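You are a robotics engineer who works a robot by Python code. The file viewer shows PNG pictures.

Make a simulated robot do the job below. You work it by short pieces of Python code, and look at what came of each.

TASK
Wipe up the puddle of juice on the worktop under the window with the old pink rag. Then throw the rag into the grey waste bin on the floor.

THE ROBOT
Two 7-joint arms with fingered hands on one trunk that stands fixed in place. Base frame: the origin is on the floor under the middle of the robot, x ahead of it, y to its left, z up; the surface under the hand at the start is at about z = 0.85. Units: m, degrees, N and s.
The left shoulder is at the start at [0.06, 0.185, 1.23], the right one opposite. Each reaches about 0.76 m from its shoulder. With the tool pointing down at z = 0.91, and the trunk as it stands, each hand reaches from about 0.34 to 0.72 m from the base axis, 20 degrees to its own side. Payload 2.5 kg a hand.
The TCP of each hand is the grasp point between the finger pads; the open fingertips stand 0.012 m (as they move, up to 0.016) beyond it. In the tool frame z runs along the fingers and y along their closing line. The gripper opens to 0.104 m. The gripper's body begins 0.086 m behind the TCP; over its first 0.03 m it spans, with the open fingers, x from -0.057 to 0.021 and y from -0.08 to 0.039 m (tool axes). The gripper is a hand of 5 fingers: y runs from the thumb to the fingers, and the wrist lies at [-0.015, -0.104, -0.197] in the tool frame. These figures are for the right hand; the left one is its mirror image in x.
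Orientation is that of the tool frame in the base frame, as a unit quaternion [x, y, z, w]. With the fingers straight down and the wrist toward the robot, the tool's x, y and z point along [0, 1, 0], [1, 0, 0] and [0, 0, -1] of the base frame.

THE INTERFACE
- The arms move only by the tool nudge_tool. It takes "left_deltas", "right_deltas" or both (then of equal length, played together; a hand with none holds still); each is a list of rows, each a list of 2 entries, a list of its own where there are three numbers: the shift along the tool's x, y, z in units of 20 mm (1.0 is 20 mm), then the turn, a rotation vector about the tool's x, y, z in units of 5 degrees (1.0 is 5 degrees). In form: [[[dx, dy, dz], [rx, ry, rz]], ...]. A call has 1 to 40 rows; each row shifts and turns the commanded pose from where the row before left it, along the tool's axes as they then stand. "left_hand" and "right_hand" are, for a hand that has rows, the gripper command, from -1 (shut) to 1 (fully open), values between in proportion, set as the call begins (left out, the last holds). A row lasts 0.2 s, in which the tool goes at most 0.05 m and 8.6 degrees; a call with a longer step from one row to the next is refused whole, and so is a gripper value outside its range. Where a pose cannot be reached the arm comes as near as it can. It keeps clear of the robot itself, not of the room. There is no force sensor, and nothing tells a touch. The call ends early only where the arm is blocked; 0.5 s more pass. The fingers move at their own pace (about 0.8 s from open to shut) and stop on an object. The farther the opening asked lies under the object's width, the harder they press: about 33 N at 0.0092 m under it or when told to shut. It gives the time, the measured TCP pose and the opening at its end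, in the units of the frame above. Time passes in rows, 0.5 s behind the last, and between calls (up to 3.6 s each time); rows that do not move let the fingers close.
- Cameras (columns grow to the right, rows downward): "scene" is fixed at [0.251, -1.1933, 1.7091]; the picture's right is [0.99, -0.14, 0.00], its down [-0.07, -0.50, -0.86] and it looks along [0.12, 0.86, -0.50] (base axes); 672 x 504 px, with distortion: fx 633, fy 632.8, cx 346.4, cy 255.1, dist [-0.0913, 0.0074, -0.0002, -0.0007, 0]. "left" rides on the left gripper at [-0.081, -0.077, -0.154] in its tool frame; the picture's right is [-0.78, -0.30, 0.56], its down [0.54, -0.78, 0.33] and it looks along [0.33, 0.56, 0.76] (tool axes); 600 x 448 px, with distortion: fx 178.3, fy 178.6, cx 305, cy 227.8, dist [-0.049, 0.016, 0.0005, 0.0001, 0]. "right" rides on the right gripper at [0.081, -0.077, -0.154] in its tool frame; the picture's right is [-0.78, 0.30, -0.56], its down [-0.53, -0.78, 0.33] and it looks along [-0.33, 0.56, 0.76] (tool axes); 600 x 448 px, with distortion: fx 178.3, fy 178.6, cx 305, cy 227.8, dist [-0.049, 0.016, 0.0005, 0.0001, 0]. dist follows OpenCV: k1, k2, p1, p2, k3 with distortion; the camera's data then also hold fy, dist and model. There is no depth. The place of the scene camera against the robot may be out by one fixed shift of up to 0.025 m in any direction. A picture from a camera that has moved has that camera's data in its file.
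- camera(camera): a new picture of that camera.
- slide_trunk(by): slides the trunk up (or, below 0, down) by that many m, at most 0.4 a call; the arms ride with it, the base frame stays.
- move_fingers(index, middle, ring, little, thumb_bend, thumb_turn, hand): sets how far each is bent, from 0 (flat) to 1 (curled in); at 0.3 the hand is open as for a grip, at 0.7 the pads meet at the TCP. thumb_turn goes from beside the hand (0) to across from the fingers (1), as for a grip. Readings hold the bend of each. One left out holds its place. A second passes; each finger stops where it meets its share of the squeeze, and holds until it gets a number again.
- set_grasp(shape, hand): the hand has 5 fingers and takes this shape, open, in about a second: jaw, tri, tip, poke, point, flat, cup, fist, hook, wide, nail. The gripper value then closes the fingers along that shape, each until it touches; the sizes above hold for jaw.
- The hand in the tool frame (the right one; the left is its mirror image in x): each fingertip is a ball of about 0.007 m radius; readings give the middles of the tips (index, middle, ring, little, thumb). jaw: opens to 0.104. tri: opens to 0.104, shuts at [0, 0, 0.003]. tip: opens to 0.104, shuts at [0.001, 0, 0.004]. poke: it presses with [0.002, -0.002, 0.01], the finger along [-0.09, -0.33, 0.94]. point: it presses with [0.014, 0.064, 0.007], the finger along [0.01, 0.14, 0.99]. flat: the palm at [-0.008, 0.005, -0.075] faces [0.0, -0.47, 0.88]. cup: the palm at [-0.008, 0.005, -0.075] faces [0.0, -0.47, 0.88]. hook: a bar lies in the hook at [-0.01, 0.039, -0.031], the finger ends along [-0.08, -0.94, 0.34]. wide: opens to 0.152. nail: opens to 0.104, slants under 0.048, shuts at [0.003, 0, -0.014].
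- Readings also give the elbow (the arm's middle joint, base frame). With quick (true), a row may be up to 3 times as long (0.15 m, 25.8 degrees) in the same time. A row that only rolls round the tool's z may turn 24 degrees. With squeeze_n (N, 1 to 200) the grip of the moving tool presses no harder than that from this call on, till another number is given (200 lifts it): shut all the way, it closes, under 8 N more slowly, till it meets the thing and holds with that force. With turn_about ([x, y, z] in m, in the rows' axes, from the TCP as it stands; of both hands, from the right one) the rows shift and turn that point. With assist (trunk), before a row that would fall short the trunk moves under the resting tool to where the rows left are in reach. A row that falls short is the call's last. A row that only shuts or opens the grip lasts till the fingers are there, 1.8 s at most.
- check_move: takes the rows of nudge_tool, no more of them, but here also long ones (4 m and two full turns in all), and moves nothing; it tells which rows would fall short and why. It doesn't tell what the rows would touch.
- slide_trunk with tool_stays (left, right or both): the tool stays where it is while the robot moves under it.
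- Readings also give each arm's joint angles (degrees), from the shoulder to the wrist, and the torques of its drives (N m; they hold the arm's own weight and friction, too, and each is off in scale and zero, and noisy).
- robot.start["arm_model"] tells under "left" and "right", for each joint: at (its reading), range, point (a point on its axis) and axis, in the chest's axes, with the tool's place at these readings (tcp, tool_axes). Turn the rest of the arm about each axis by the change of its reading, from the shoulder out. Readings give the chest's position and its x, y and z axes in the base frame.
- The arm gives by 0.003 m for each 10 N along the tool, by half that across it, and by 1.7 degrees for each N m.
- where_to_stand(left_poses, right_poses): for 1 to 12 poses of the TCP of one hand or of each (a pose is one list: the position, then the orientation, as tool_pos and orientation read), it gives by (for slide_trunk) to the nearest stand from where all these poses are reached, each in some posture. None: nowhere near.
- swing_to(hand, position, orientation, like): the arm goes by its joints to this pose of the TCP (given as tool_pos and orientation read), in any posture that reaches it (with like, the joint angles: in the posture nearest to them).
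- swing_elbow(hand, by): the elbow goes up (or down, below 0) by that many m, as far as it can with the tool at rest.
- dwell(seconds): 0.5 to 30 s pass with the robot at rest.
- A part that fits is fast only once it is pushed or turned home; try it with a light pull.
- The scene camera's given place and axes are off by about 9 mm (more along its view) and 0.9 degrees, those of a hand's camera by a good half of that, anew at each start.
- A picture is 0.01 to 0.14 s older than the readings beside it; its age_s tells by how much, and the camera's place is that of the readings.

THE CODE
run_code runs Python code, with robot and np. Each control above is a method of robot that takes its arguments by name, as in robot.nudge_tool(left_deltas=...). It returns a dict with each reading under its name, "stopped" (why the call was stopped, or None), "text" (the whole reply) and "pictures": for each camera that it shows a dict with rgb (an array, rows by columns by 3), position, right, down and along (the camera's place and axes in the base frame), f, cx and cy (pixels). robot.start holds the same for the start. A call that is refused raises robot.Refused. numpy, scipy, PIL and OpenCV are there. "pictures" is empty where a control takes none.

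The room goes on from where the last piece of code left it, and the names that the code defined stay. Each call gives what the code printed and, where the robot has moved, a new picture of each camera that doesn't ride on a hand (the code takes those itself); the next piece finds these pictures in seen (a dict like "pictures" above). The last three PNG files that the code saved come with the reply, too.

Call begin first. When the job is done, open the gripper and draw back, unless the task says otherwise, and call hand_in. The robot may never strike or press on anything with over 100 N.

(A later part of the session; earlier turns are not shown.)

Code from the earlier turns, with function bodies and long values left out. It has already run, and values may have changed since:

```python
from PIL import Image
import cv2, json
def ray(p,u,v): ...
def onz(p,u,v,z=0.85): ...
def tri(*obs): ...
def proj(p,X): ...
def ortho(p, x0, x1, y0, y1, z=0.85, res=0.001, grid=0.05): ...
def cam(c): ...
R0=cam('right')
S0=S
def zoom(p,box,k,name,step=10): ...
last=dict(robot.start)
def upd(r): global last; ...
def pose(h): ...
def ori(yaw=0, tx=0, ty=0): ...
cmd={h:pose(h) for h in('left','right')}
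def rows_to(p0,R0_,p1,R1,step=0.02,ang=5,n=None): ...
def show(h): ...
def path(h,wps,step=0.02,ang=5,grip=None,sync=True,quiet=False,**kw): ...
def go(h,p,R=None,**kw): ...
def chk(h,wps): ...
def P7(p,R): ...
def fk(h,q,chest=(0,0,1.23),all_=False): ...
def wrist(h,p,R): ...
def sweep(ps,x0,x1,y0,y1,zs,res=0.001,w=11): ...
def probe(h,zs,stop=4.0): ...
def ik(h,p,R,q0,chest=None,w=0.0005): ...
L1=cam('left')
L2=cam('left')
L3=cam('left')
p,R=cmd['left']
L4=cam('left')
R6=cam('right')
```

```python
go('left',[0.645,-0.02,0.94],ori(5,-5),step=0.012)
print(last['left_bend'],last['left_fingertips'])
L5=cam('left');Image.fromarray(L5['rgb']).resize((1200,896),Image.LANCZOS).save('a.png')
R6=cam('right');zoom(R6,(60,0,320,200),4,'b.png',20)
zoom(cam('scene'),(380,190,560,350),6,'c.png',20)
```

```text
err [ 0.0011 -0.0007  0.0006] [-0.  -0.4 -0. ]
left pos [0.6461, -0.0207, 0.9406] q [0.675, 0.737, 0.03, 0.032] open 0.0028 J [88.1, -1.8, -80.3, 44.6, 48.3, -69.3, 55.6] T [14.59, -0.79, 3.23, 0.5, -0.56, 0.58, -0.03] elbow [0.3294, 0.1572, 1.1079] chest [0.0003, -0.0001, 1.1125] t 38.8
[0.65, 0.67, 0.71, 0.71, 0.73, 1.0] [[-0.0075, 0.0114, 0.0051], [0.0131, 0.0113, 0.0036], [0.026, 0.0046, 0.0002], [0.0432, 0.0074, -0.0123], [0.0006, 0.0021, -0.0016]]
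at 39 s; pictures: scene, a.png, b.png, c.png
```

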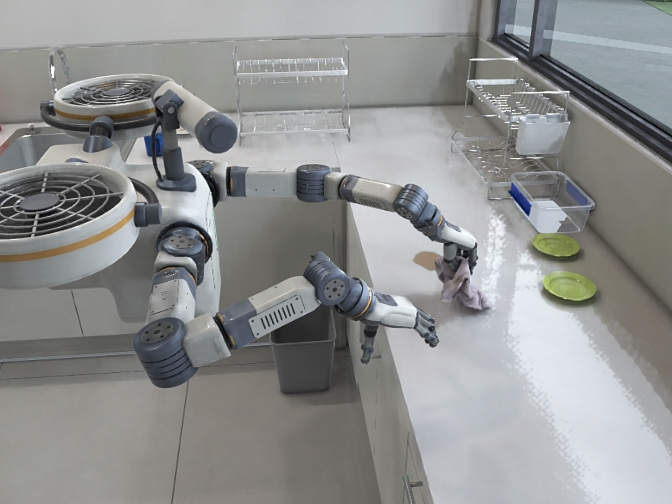

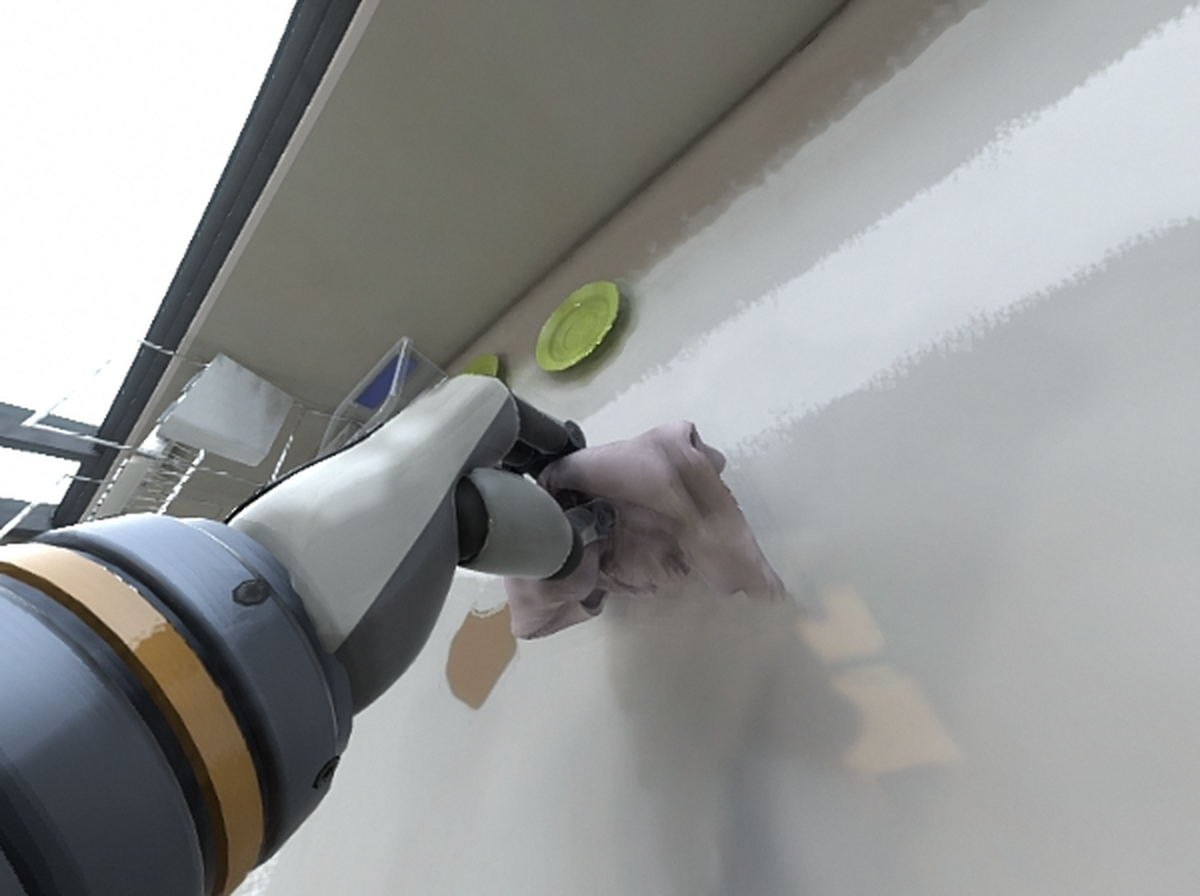

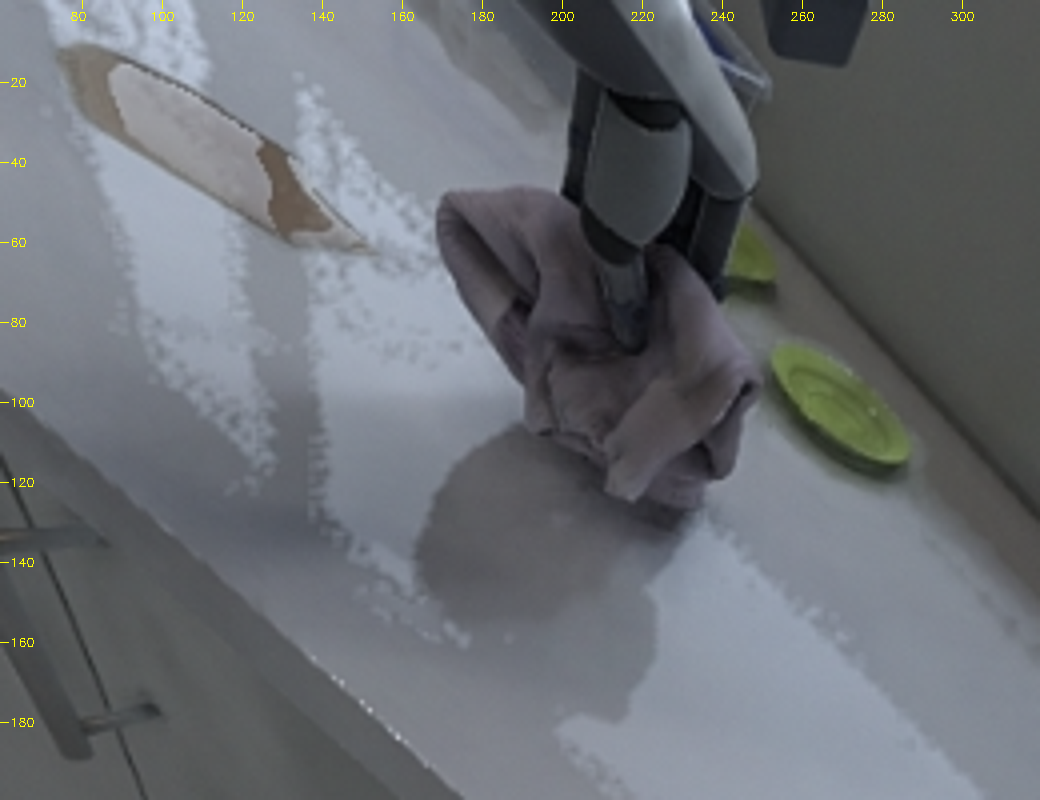

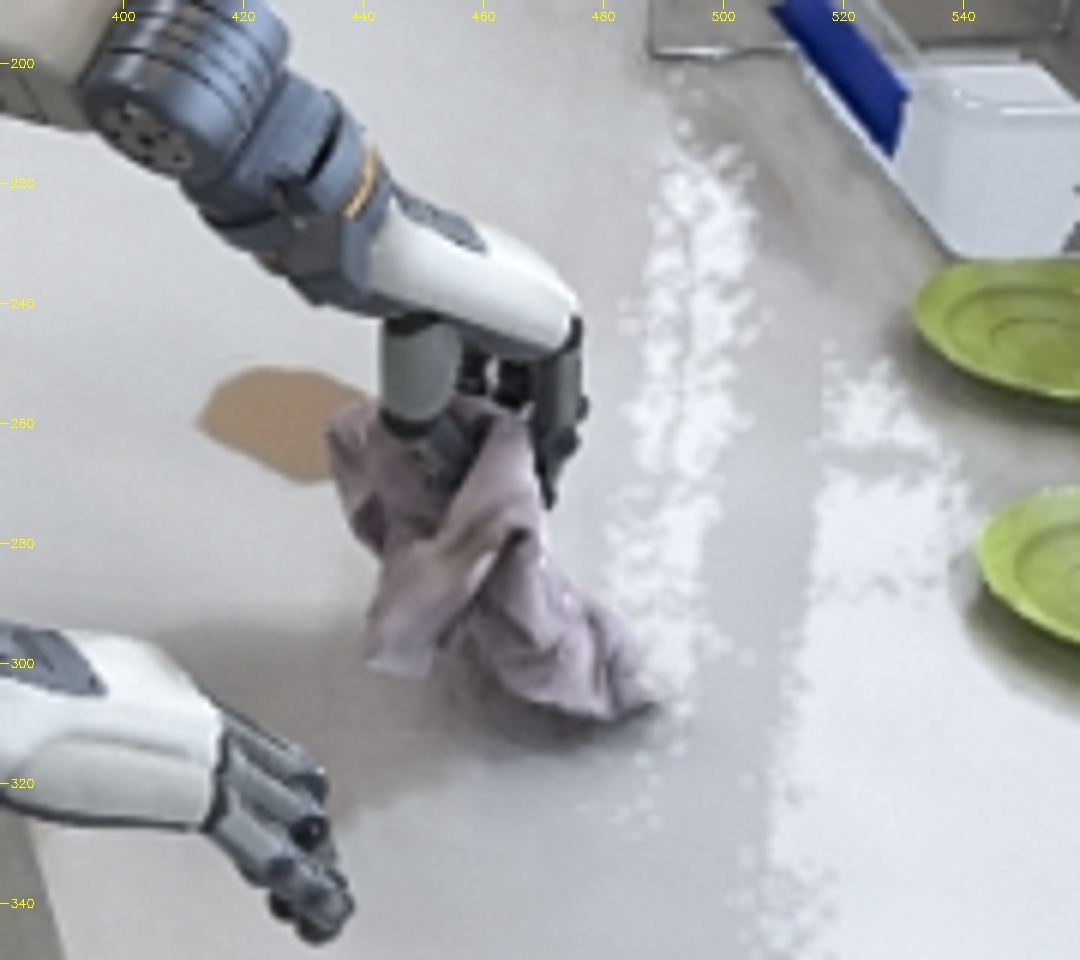

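```python
print('crumbs',onz(R0,95,105),onz(R0,110,112))
go('left',[0.635,0.0,0.965],ori(5,-4),step=0.012)
go('left',[0.63,0.19,0.965],ori(5,-3),step=0.015)
zoom(cam('scene'),(360,170,540,330),6,'a.png',20)
go('left',[0.635,0.195,0.90],ori(5,-3),step=0.008)
probe('left',[0.895,0.888,0.882,0.877,0.873,0.870,0.867],stop=2.0)
L6=cam('left');Image.fromarray(L6['rgb']).resize((1200,896),Image.LANCZOS).save('b.png')
zoom(cam('scene'),(360,170,540,330),6,'c.png',20)
```

```text
crumbs [0.71383636 0.48200225 0.85      ] [0.71975568 0.46015183 0.85      ]
err [-0.0008  0.0013  0.0017] [ 0.1  0.3 -0. ]
left pos [0.6342, 0.0013, 0.9667] q [0.675, 0.737, 0.027, 0.021] open 0.0028 J [90.2, 3.5, -78.6, 52.2, 49.9, -74.7, 55.0] T [13.83, -0.6, 3.48, 0.27, -0.65, 0.45, -0.04] elbow [0.3293, 0.1845, 1.1163] chest [0.0003, -0.0001, 1.1125] t 40.2
err [ 0.0001 -0.0002 -0.0012] [ 0.1  0.2 -0. ]
left pos [0.6301, 0.1898, 0.9638] q [0.675, 0.737, 0.02, 0.016] open 0.0028 J [88.0, 34.4, -76.0, 69.7, 58.2, -70.7, 41.3] T [12.76, -0.3, 4.51, 0.3, -0.52, 0.65, 0.0] elbow [0.2961, 0.3205, 1.1062] chest [0.0001, -0.0003, 1.1092] t 43.3
err [-0.0003 -0.0002  0.0003] [ 0.2 -0.4 -0.1]
left pos [0.6347, 0.1948, 0.9003] q [0.675, 0.738, 0.016, 0.019] open 0.0028 J [81.1, 34.8, -78.3, 68.3, 54.9, -62.4, 43.4] T [12.63, 0.75, 4.35, 0.95, -0.58, 0.64, 0.04] elbow [0.292, 0.326, 1.0834] chest [-0.0007, -0.0012, 1.1113] t 46.0
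0.895 [ 0.      0.0001 -0.0014] [12.75 -0.05  4.22  0.52 -0.51  0.6   0.01] [0.66, 0.67, 0.71, 0.71, 0.73, 1.0] 0.0028
0.888 [ 0.0007 -0.0007  0.0014] [12.88  0.1   4.29  0.58 -0.55  0.63  0.05] [0.66, 0.67, 0.71, 0.71, 0.73, 1.0] 0.0028
0.882 [-0.0005 -0.0012  0.0001] [12.46  0.04  4.13  0.58 -0.52  0.54  0.02] [0.66, 0.67, 0.71, 0.71, 0.73, 1.0] 0.0028
0.877 [ 0.001  -0.0009 -0.0002] [12.23  0.16  3.93  0.54 -0.5   0.51  0.03] [0.66, 0.67, 0.71, 0.71, 0.73, 1.0] 0.0028
0.873 [ 0.002  -0.0003  0.0022] [11.57  0.35  3.63  0.39 -0.44  0.33  0.01] [0.66, 0.67, 0.71, 0.71, 0.73, 1.0] 0.0028
0.87 [ 0.002  -0.0016  0.002 ] [10.89  0.59  3.32  0.33 -0.42  0.17 -0.02] [0.66, 0.67, 0.71, 0.71, 0.73, 1.0] 0.0028
0.867 [ 0.0002 -0.0018  0.002 ] [ 9.71  0.62  2.88 -0.11 -0.3   0.08 -0.08] [0.66, 0.67, 0.71, 0.71, 0.73, 1.0] 0.0028
at 50 s; pictures: scene, a.png, b.png, c.png
```

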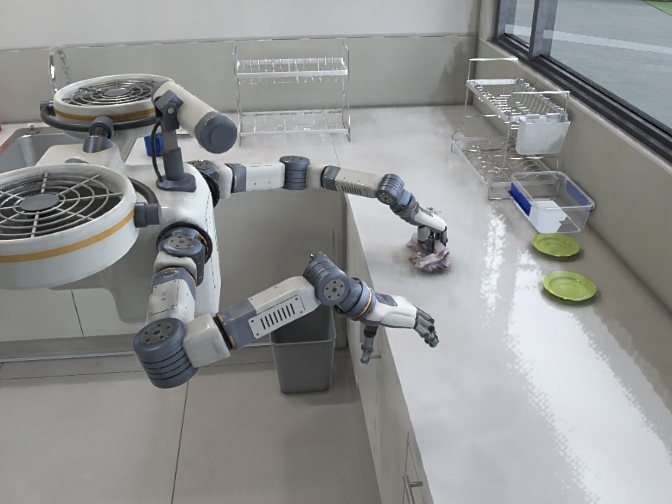

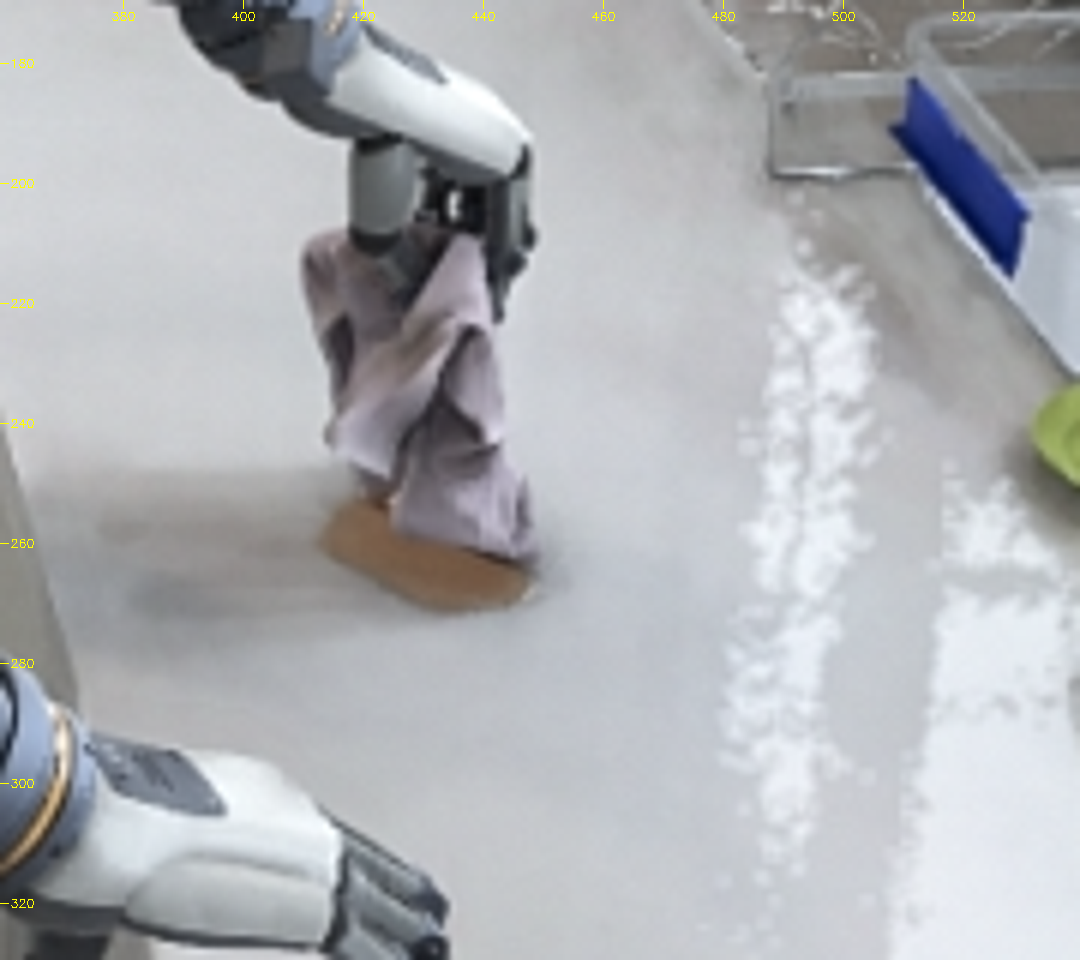

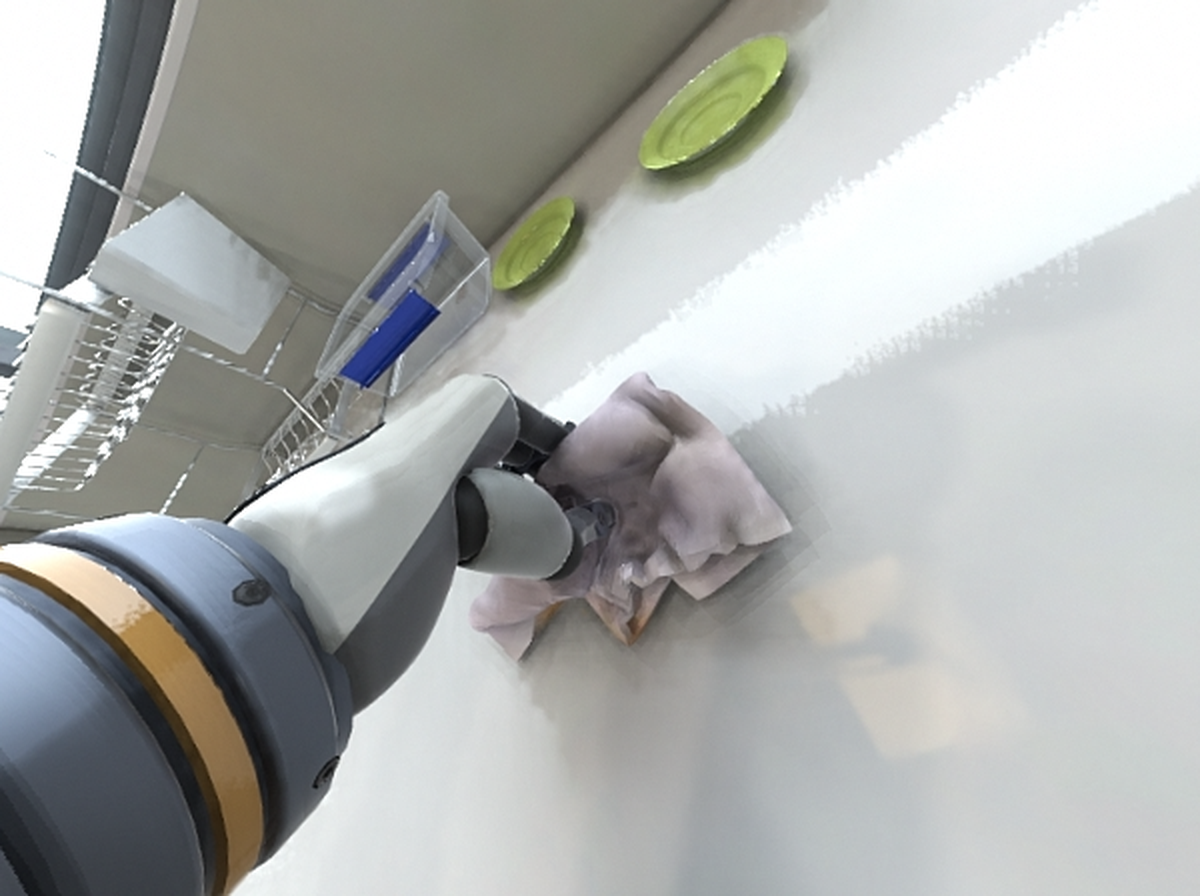

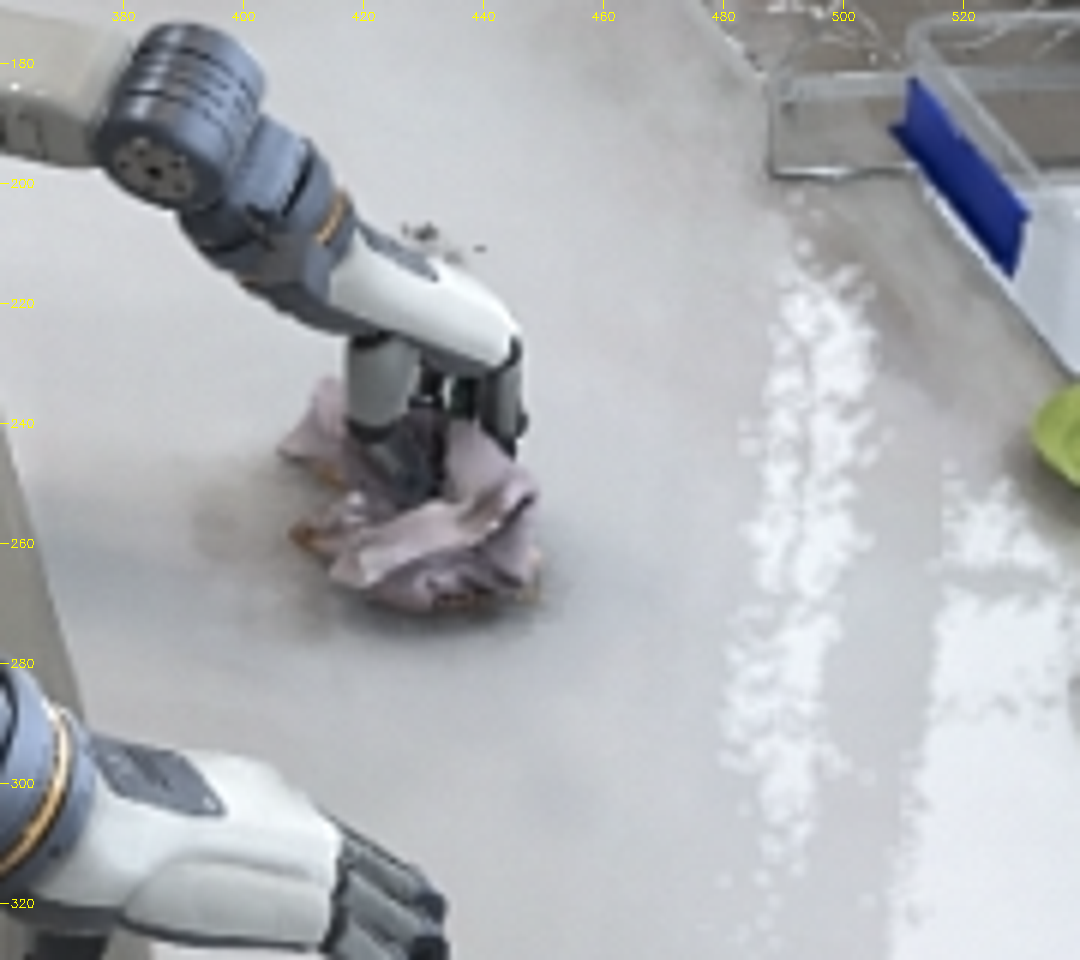

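```python
upd(robot.dwell(seconds=3))
R=ori(5,-3);c=np.array([0.638,0.195])
wps=[]
for t in np.linspace(0,3*2*np.pi,55)[1:]:
    rr=min(0.045,0.045*t/(2*2*np.pi))
    wps.append(([c[0]+rr*np.cos(t),c[1]+rr*np.sin(t),0.870],R))
path('left',wps[:28],step=0.012,sync=False)
zoom(cam('scene'),(360,170,540,330),6,'a.png',20)
path('left',wps[28:],step=0.012,sync=False)
zoom(cam('scene'),(360,170,540,330),6,'b.png',20)
L6=cam('left');Image.fromarray(L6['rgb']).resize((1200,896),Image.LANCZOS).save('c.png')
```

```text
err [-0.0006 -0.      0.0001] [ 0.1 -0.1 -0.2]
left pos [0.6045, 0.183, 0.8701] q [0.674, 0.738, 0.018, 0.018] open 0.0028 J [77.3, 39.0, -79.6, 79.8, 49.5, -63.2, 52.3] T [12.31, -0.09, 4.69, 1.03, -0.58, 0.44, 0.06] elbow [0.2767, 0.339, 1.0623] chest [-0.0, 0.0005, 1.1088] t 58.9
err [ 0.     -0.0024  0.    ] [ 0.2 -0.4 -0. ]
left pos [0.683, 0.1926, 0.87] q [0.675, 0.737, 0.016, 0.019] open 0.0028 J [79.6, 21.3, -75.1, 41.4, 56.8, -53.9, 30.1] T [13.84, 0.2, 2.93, 1.17, -0.48, 0.64, 0.03] elbow [0.3169, 0.2669, 1.0681] chest [-0.0, 0.0005, 1.1087] t 70.2
at 70 s; pictures: scene, a.png, b.png, c.png
```

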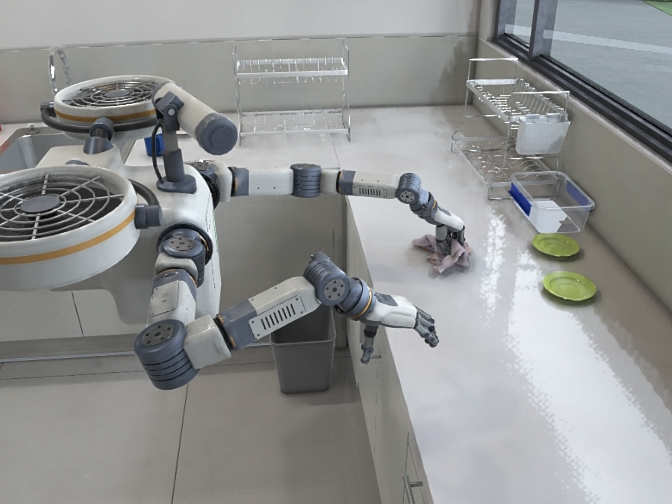

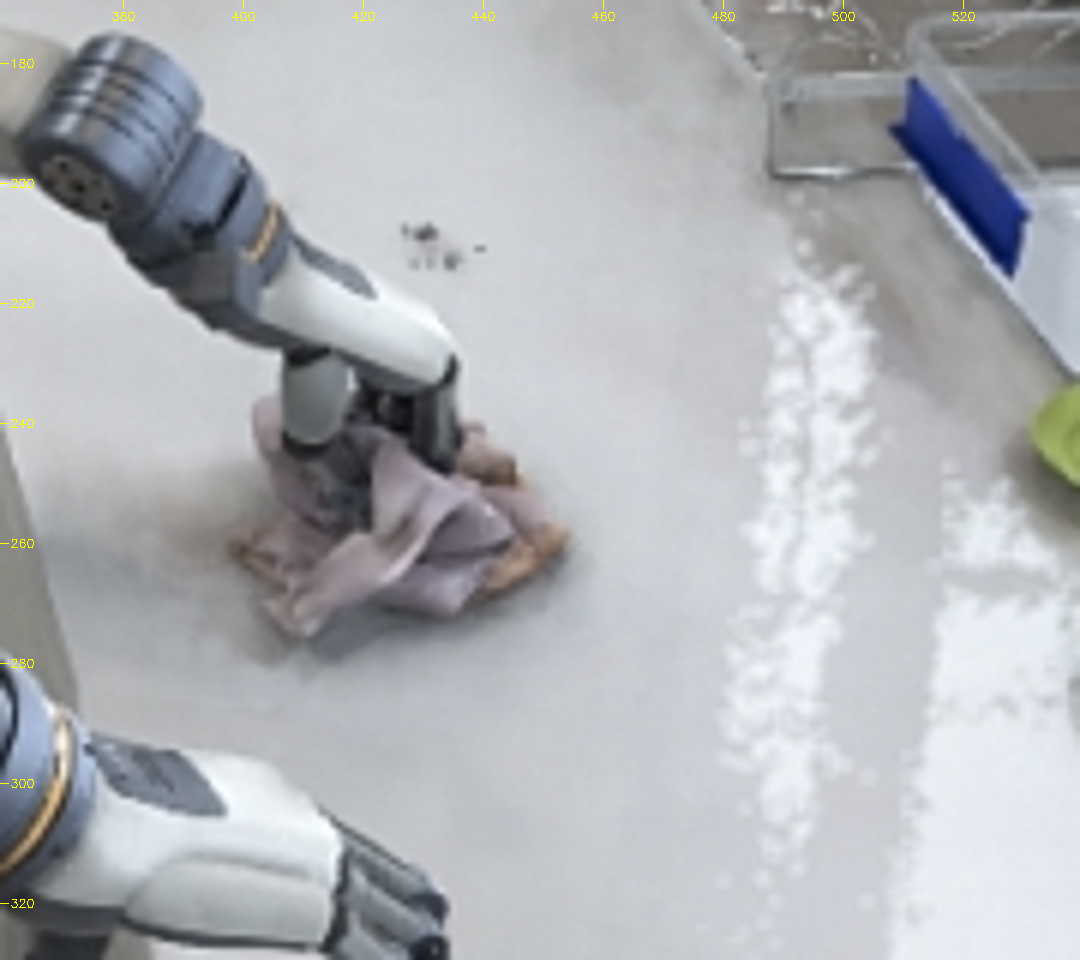

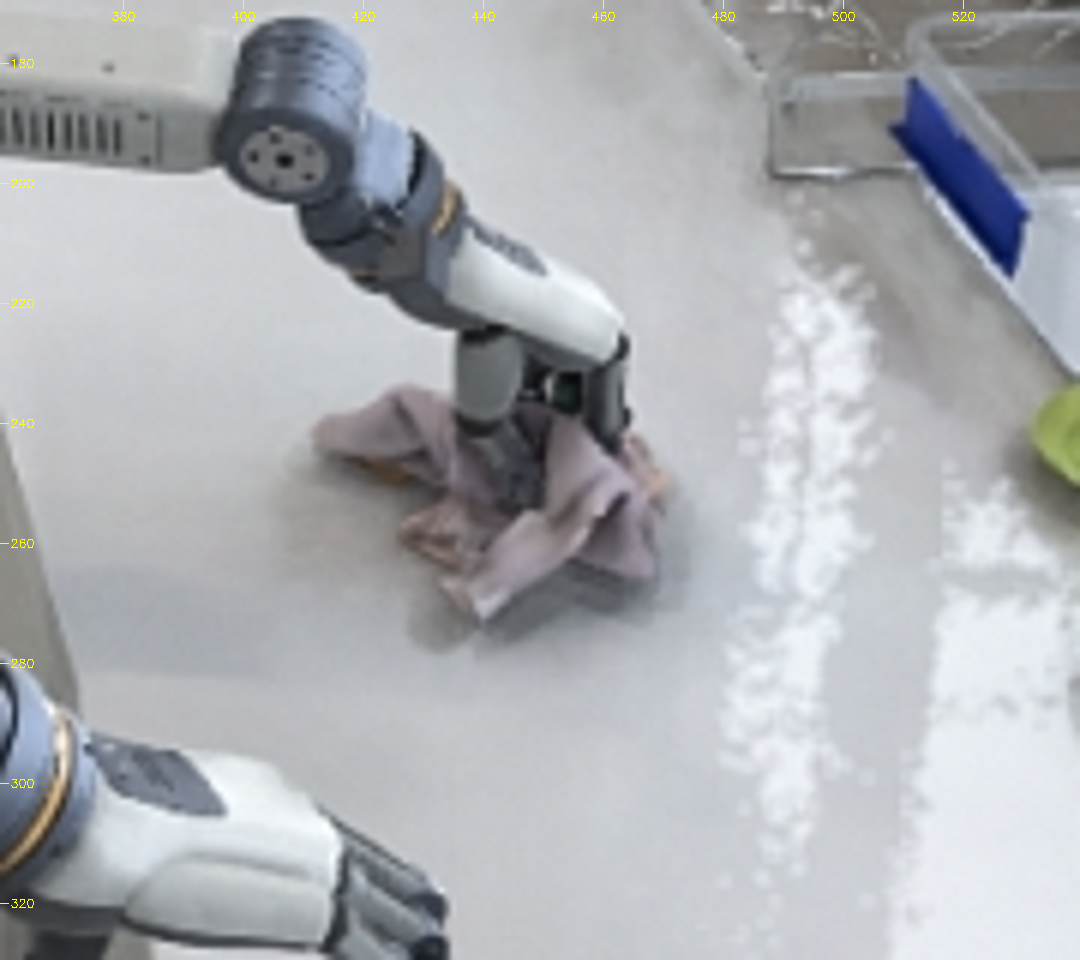

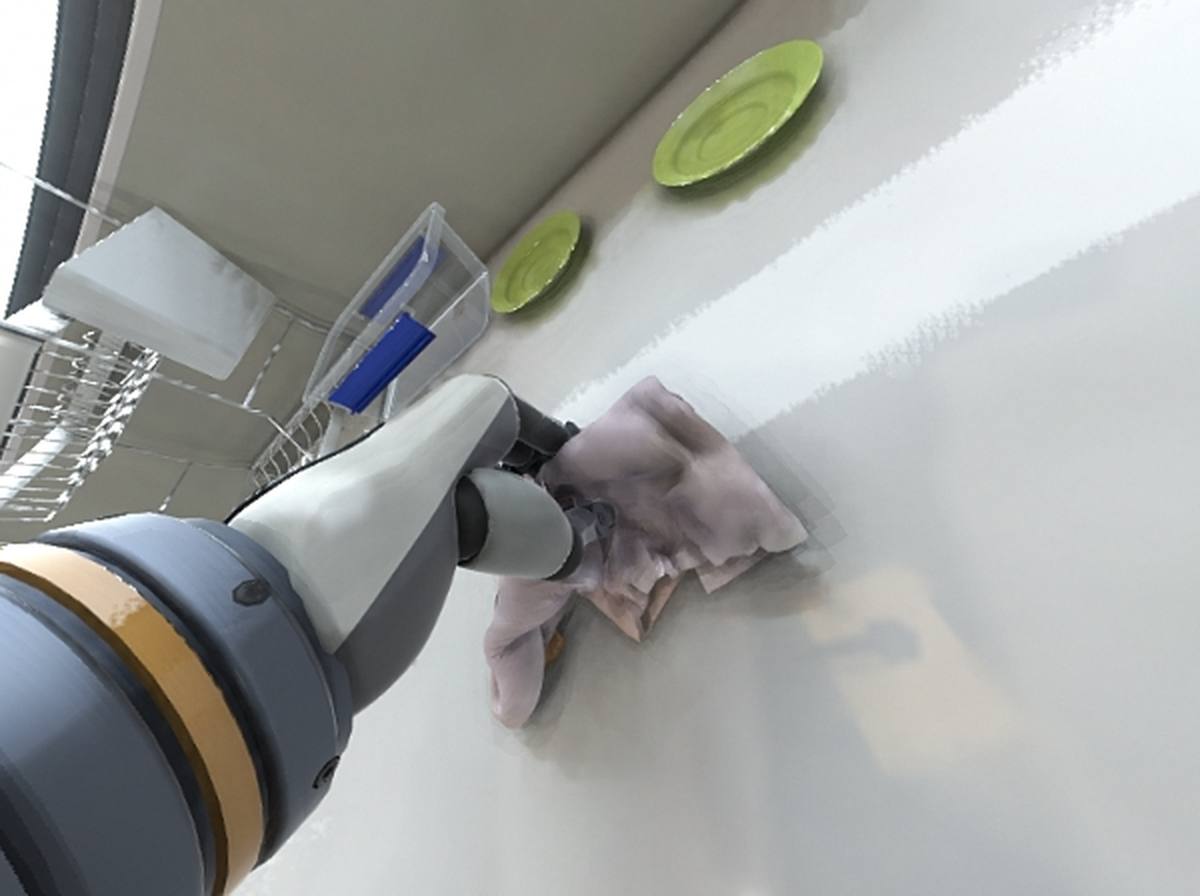

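```python
path('left',[([0.64,0.20,0.869],R),([0.64,0.24,0.869],R),([0.635,0.16,0.869],R),([0.635,0.195,0.869],R)],step=0.012,sync=False)
go('left',[0.63,0.2,1.02],R,step=0.012)
go('left',[0.58,0.30,1.03],ori(5,-8),step=0.015)
L7=cam('left');Image.fromarray(L7['rgb']).resize((1200,896),Image.LANCZOS).save('a.png')
S1=cam('scene');zoom(S1,(360,170,540,330),6,'b.png',20)
R7=cam('right');zoom(R7,(40,0,300,200),4,'c.png',20)
```

```text
err [-0.0002 -0.0002  0.0008] [ 0.2 -0.4 -0. ]
left pos [0.6348, 0.1948, 0.8698] q [0.675, 0.737, 0.016, 0.019] open 0.0028 J [77.6, 34.5, -78.0, 67.7, 52.3, -59.6, 44.5] T [13.33, 0.71, 4.35, 0.53, -0.49, 0.53, -0.01] elbow [0.2886, 0.3214, 1.0594] chest [0.001, 0.0, 1.1076] t 74.2
err [-0.0001 -0.0014  0.    ] [-0.   0.3 -0.1]
left pos [0.6299, 0.1986, 1.02] q [0.675, 0.738, 0.021, 0.016] open 0.0028 J [93.7, 33.5, -72.8, 66.1, 61.1, -76.3, 36.1] T [13.49, 0.26, 4.33, 0.37, -0.43, 0.7, -0.02] elbow [0.2937, 0.318, 1.1302] chest [0.001, 0.0, 1.108] t 77.4
err [-0.0001 -0.0002  0.0004] [ 0.1 -0.3  0. ]
left pos [0.5799, 0.2998, 1.0304] q [0.674, 0.735, 0.049, 0.048] open 0.0028 J [90.0, 56.5, -68.6, 84.8, 64.5, -72.6, 32.0] T [10.49, 0.06, 5.0, 0.44, -0.4, 0.74, -0.02] elbow [0.2266, 0.398, 1.1189] chest [0.0, -0.0008, 1.1106] t 79.4
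at 81 s; pictures: scene, a.png, b.png, c.png
```

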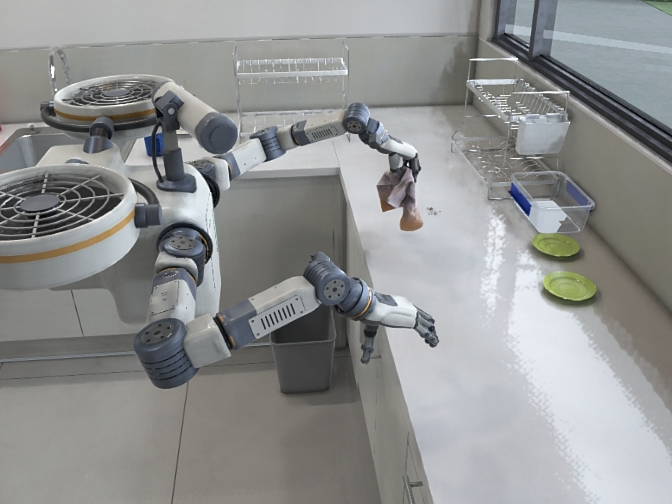

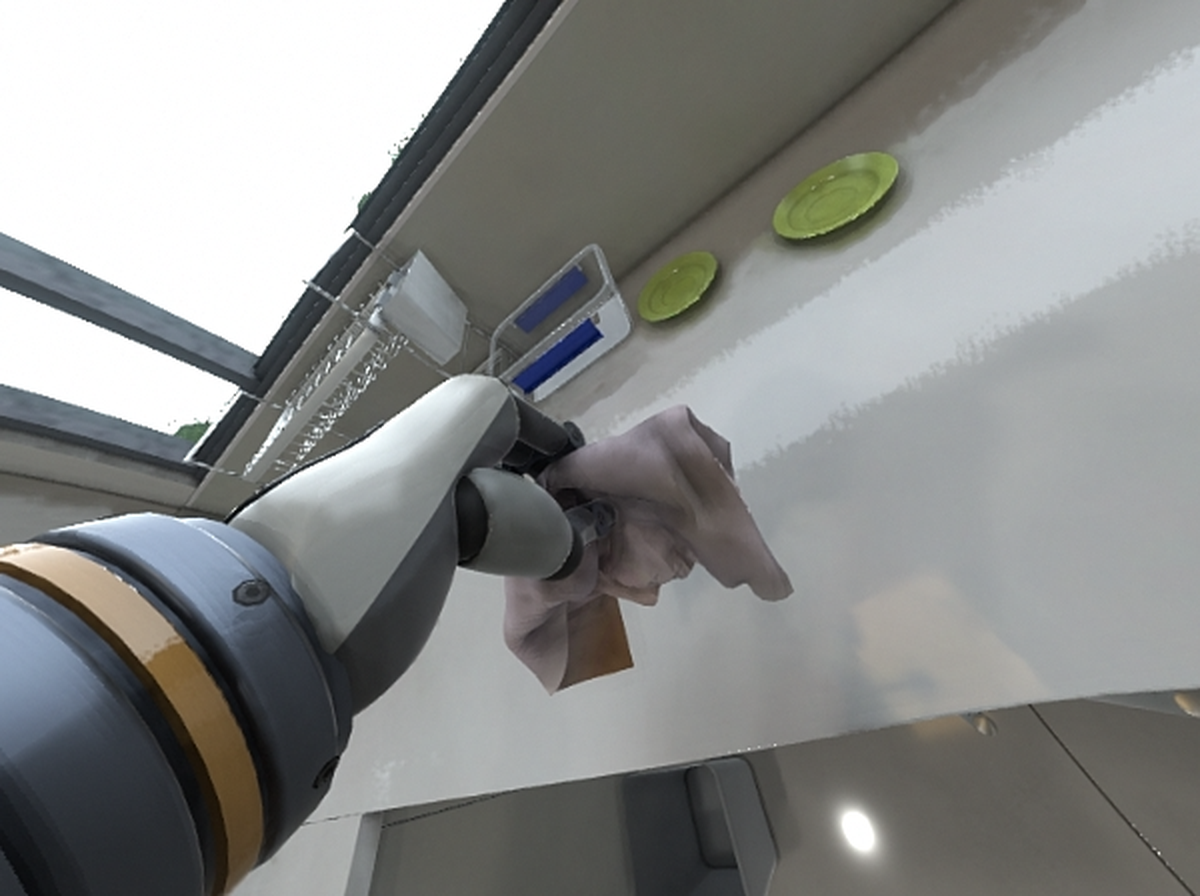

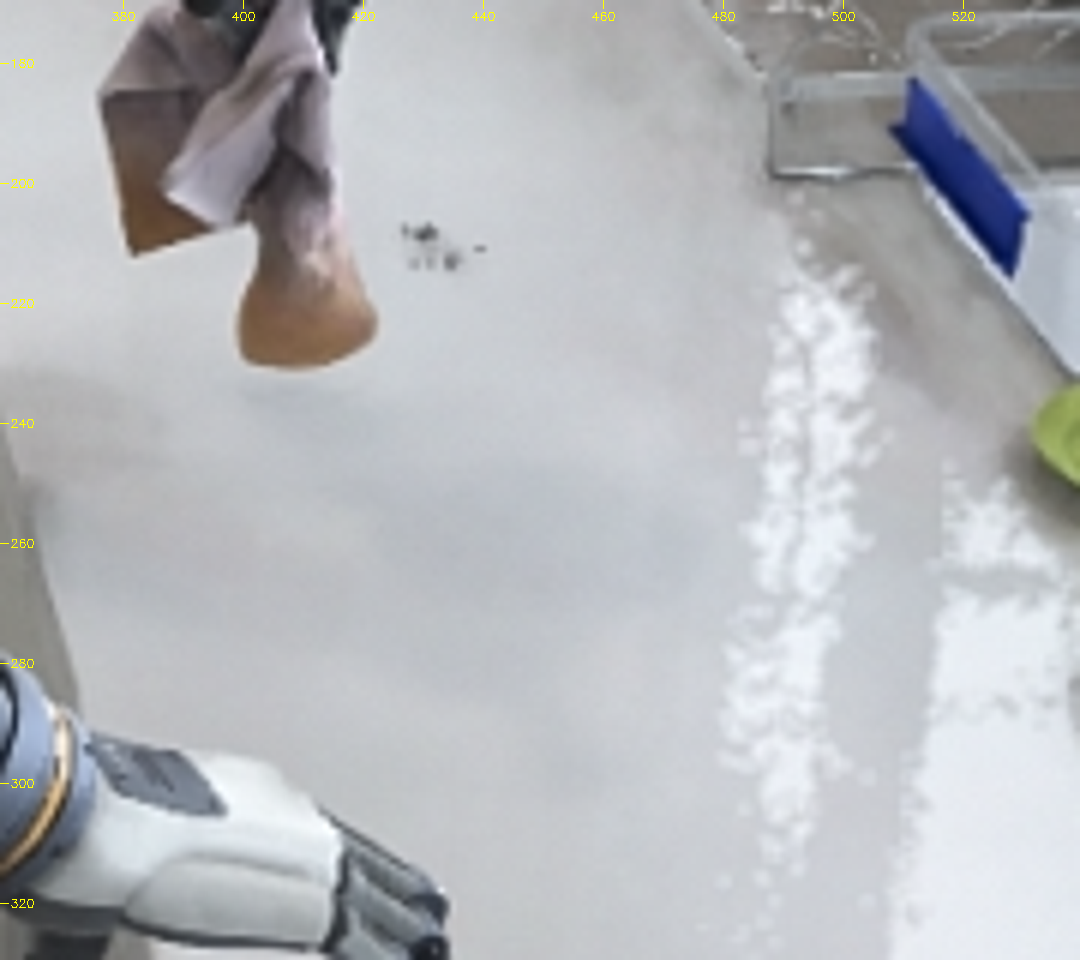

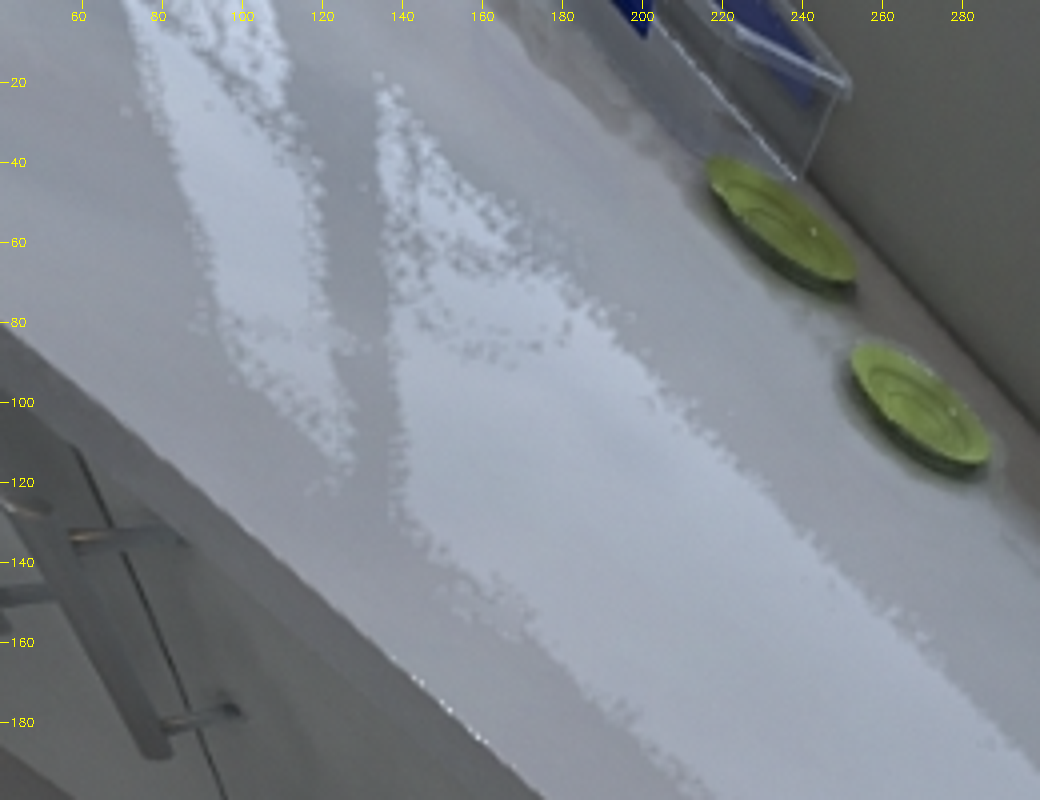

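```python
go('right',[0.58,-0.03,0.99],ori(20,-10),step=0.03)
R8=cam('right');Image.fromarray(R8['rgb']).resize((1200,896),Image.LANCZOS).save('a.png')
o=ortho(R8,0.45,0.85,-0.1,0.42,0.85,0.0005,0)
lab=cv2.cvtColor(o,cv2.COLOR_RGB2LAB).astype('f4');b=cv2.GaussianBlur(lab[...,2],(0,0),3);b=np.clip((b-np.median(b))*15+128,0,255).astype('u1')
Image.fromarray(np.hstack([ortho(R8,0.45,0.85,-0.1,0.42,0.85,0.0005),np.dstack([b]*3)])).resize((1560,600)).save('b.png')
```

```text
err [-0.0025  0.0007 -0.0031] [-0.1 -0.  -0.2]
right pos [0.5775, -0.0293, 0.9869] q [0.57, 0.817, 0.072, 0.051] open 0.1037 J [86.6, 28.6, -75.0, 88.0, -123.3, 66.2, -138.8] T [11.09, -0.33, 7.63, -0.12, -0.74, -0.82, 0.0] elbow [0.306, -0.2951, 1.1059] chest [0.0002, 0.0004, 1.1146] t 85.1
at 85 s; pictures: scene, a.png, b.png
```

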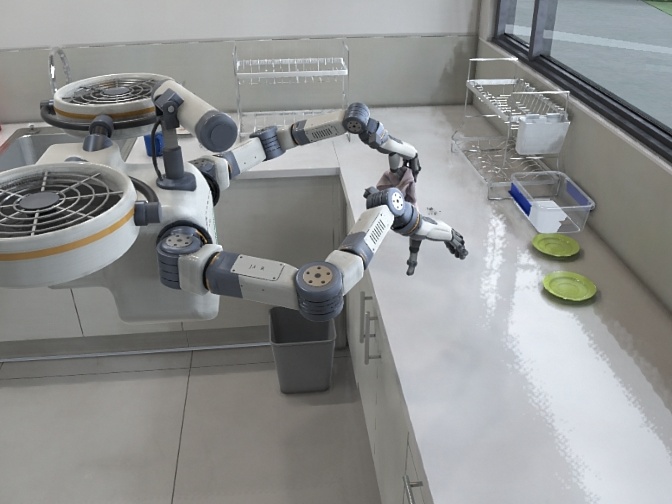

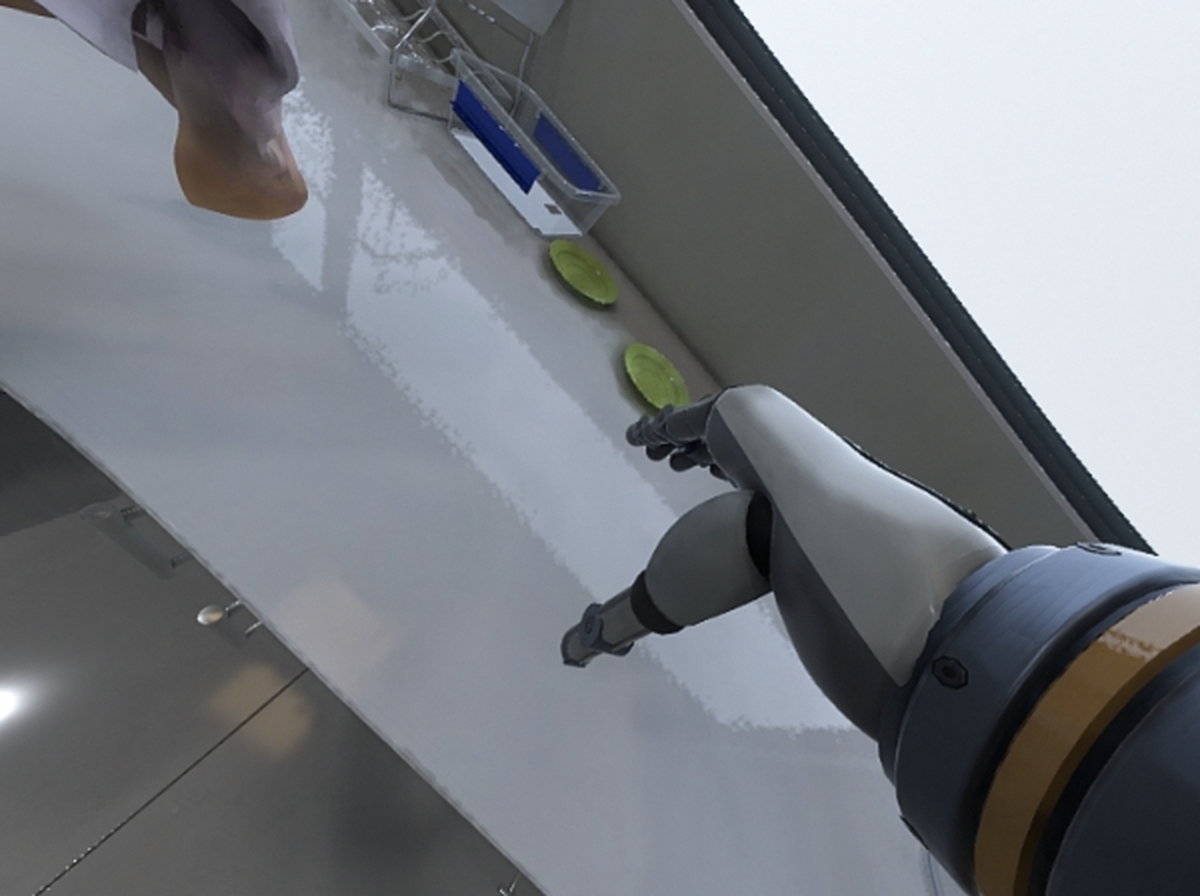

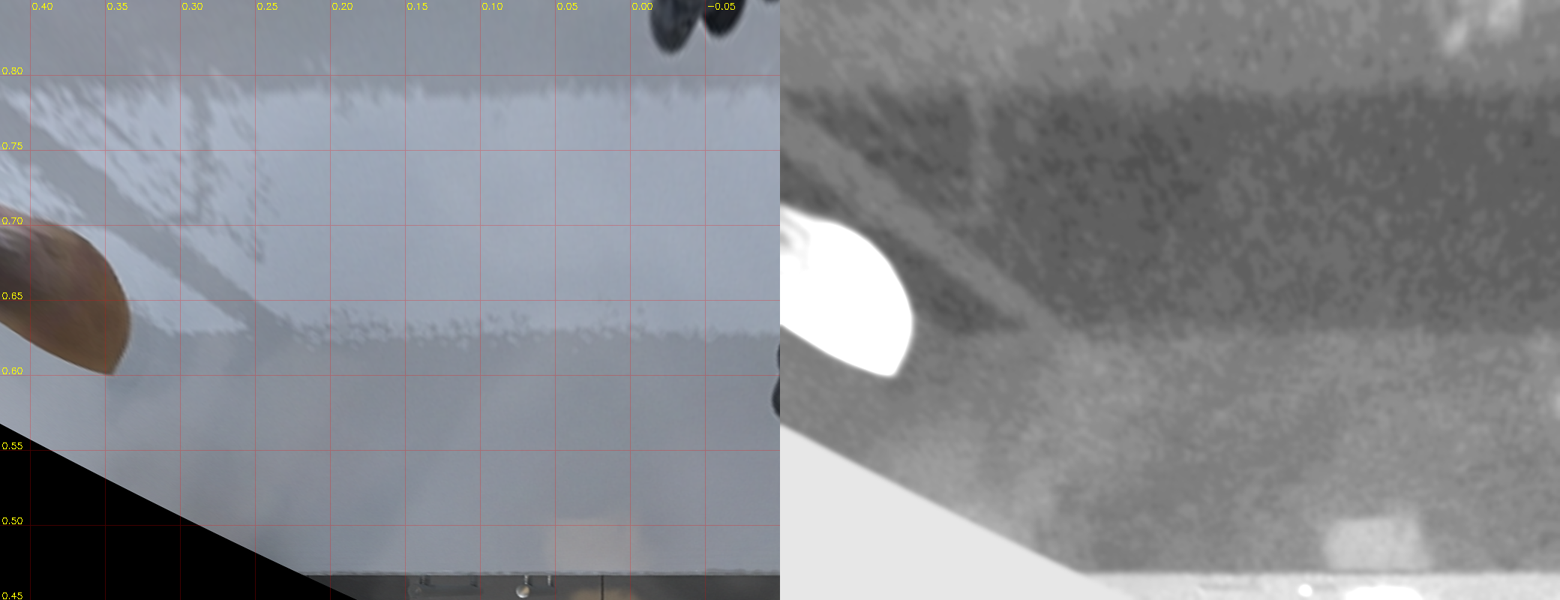

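```python
Sx=dict(S0);Sx['position']=S0['position']+np.array([0,0,0.12])
print('right fan',tri((S0,15,128),(Sx,42,203)),'left fan',tri((S0,102,40),(Sx,110,91)),'trunk bottom',tri((S0,210,272),(Sx,216,319)))
chk('right',[([0.48,-0.25,1.0],ori(-10,-10)),([0.27,-0.48,1.0],ori(-50,-10))])
chk('left',[([0.45,0.45,1.05],ori(30,-10)),([0.31,0.60,1.05],ori(60,-12)),([0.31,0.72,1.05],ori(65,-15))])
for z in (0.38,0.45):
    print(robot.where_to_stand(left_poses=[P7([0.31,0.73,z],ori(65,-15))])['text'])
```

```text
right fan (array([-0.0907, -0.3022,  1.4307]), [0.0054, 0.0054]) left fan (array([-0.1073,  0.3508,  1.4219]), [0.0007, 0.0007]) trunk bottom (array([ 0.1214, -0.0518,  1.0212]), [0.0001, 0.0001])
every row is in reach
right fingertips at the last pose, as now bent (base frame): [[0.315, -0.522, 1.01], [0.302, -0.534, 1.009], [0.289, -0.544, 1.013], [0.274, -0.55, 1.031], [0.236, -0.437, 0.99]]
every row is in reach
left fingertips at the last pose, as now bent (base frame): [[0.323, 0.731, 1.046], [0.303, 0.738, 1.047], [0.288, 0.738, 1.048], [0.273, 0.744, 1.061], [0.311, 0.724, 1.05]]
by: -0.5
by: -0.5
at 86 s; pictures: scene
```

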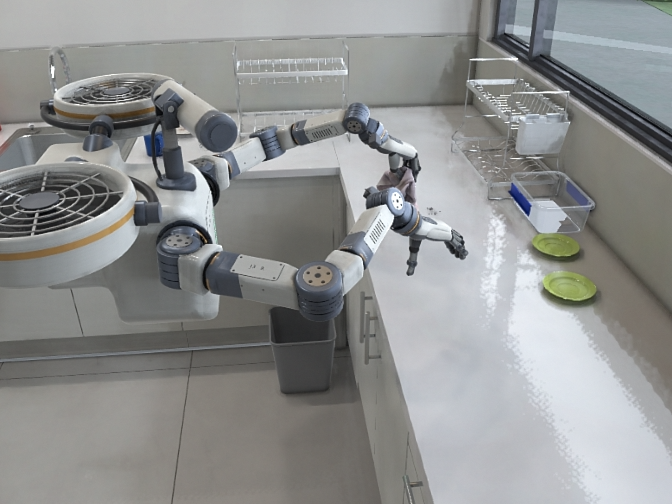

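```python
path('right',[([0.48,-0.25,1.0],ori(-10,-10)),([0.27,-0.48,1.0],ori(-50,-10))],step=0.03)
path('left',[([0.56,0.32,1.07],ori(10,-10)),([0.45,0.47,1.07],ori(35,-10)),([0.32,0.62,1.06],ori(60,-14)),([0.31,0.70,1.05],ori(65,-18))],step=0.018,ang=3)
L8=cam('left');Image.fromarray(L8['rgb']).resize((1200,896),Image.LANCZOS).save('a.png')
Image.fromarray(ortho(L8,0.05,0.55,0.45,1.0,0.29,0.001)).resize((1100,1000)).save('b.png')
```

```text
err [ 0.001  -0.0002  0.0046] [-0.2 -0.  -0.3]
right pos [0.271, -0.4802, 1.0046] q [0.935, 0.343, 0.03, 0.084] open 0.1037 J [88.7, 125.6, -72.2, 135.5, -118.5, 77.4, -118.5] T [0.25, 0.07, 6.03, -1.68, -1.31, -0.53, 0.03] elbow [-0.0825, -0.4153, 1.1266] chest [-0.0002, 0.0008, 1.1162] t 90.1
err [ 0.      0.0015 -0.0028] [-0.3 -0.1  0.1]
left pos [0.31, 0.7015, 1.0472] q [0.215, 0.964, 0.155, 0.035] open 0.0027 J [88.2, 105.0, -68.9, 83.0, 50.9, -67.5, 43.8] T [2.0, -0.31, 4.61, 0.26, -0.78, 0.81, 0.06] elbow [0.0075, 0.4512, 1.1194] chest [0.0001, 0.0013, 1.108] t 96.7
at 97 s; pictures: scene, a.png, b.png
```

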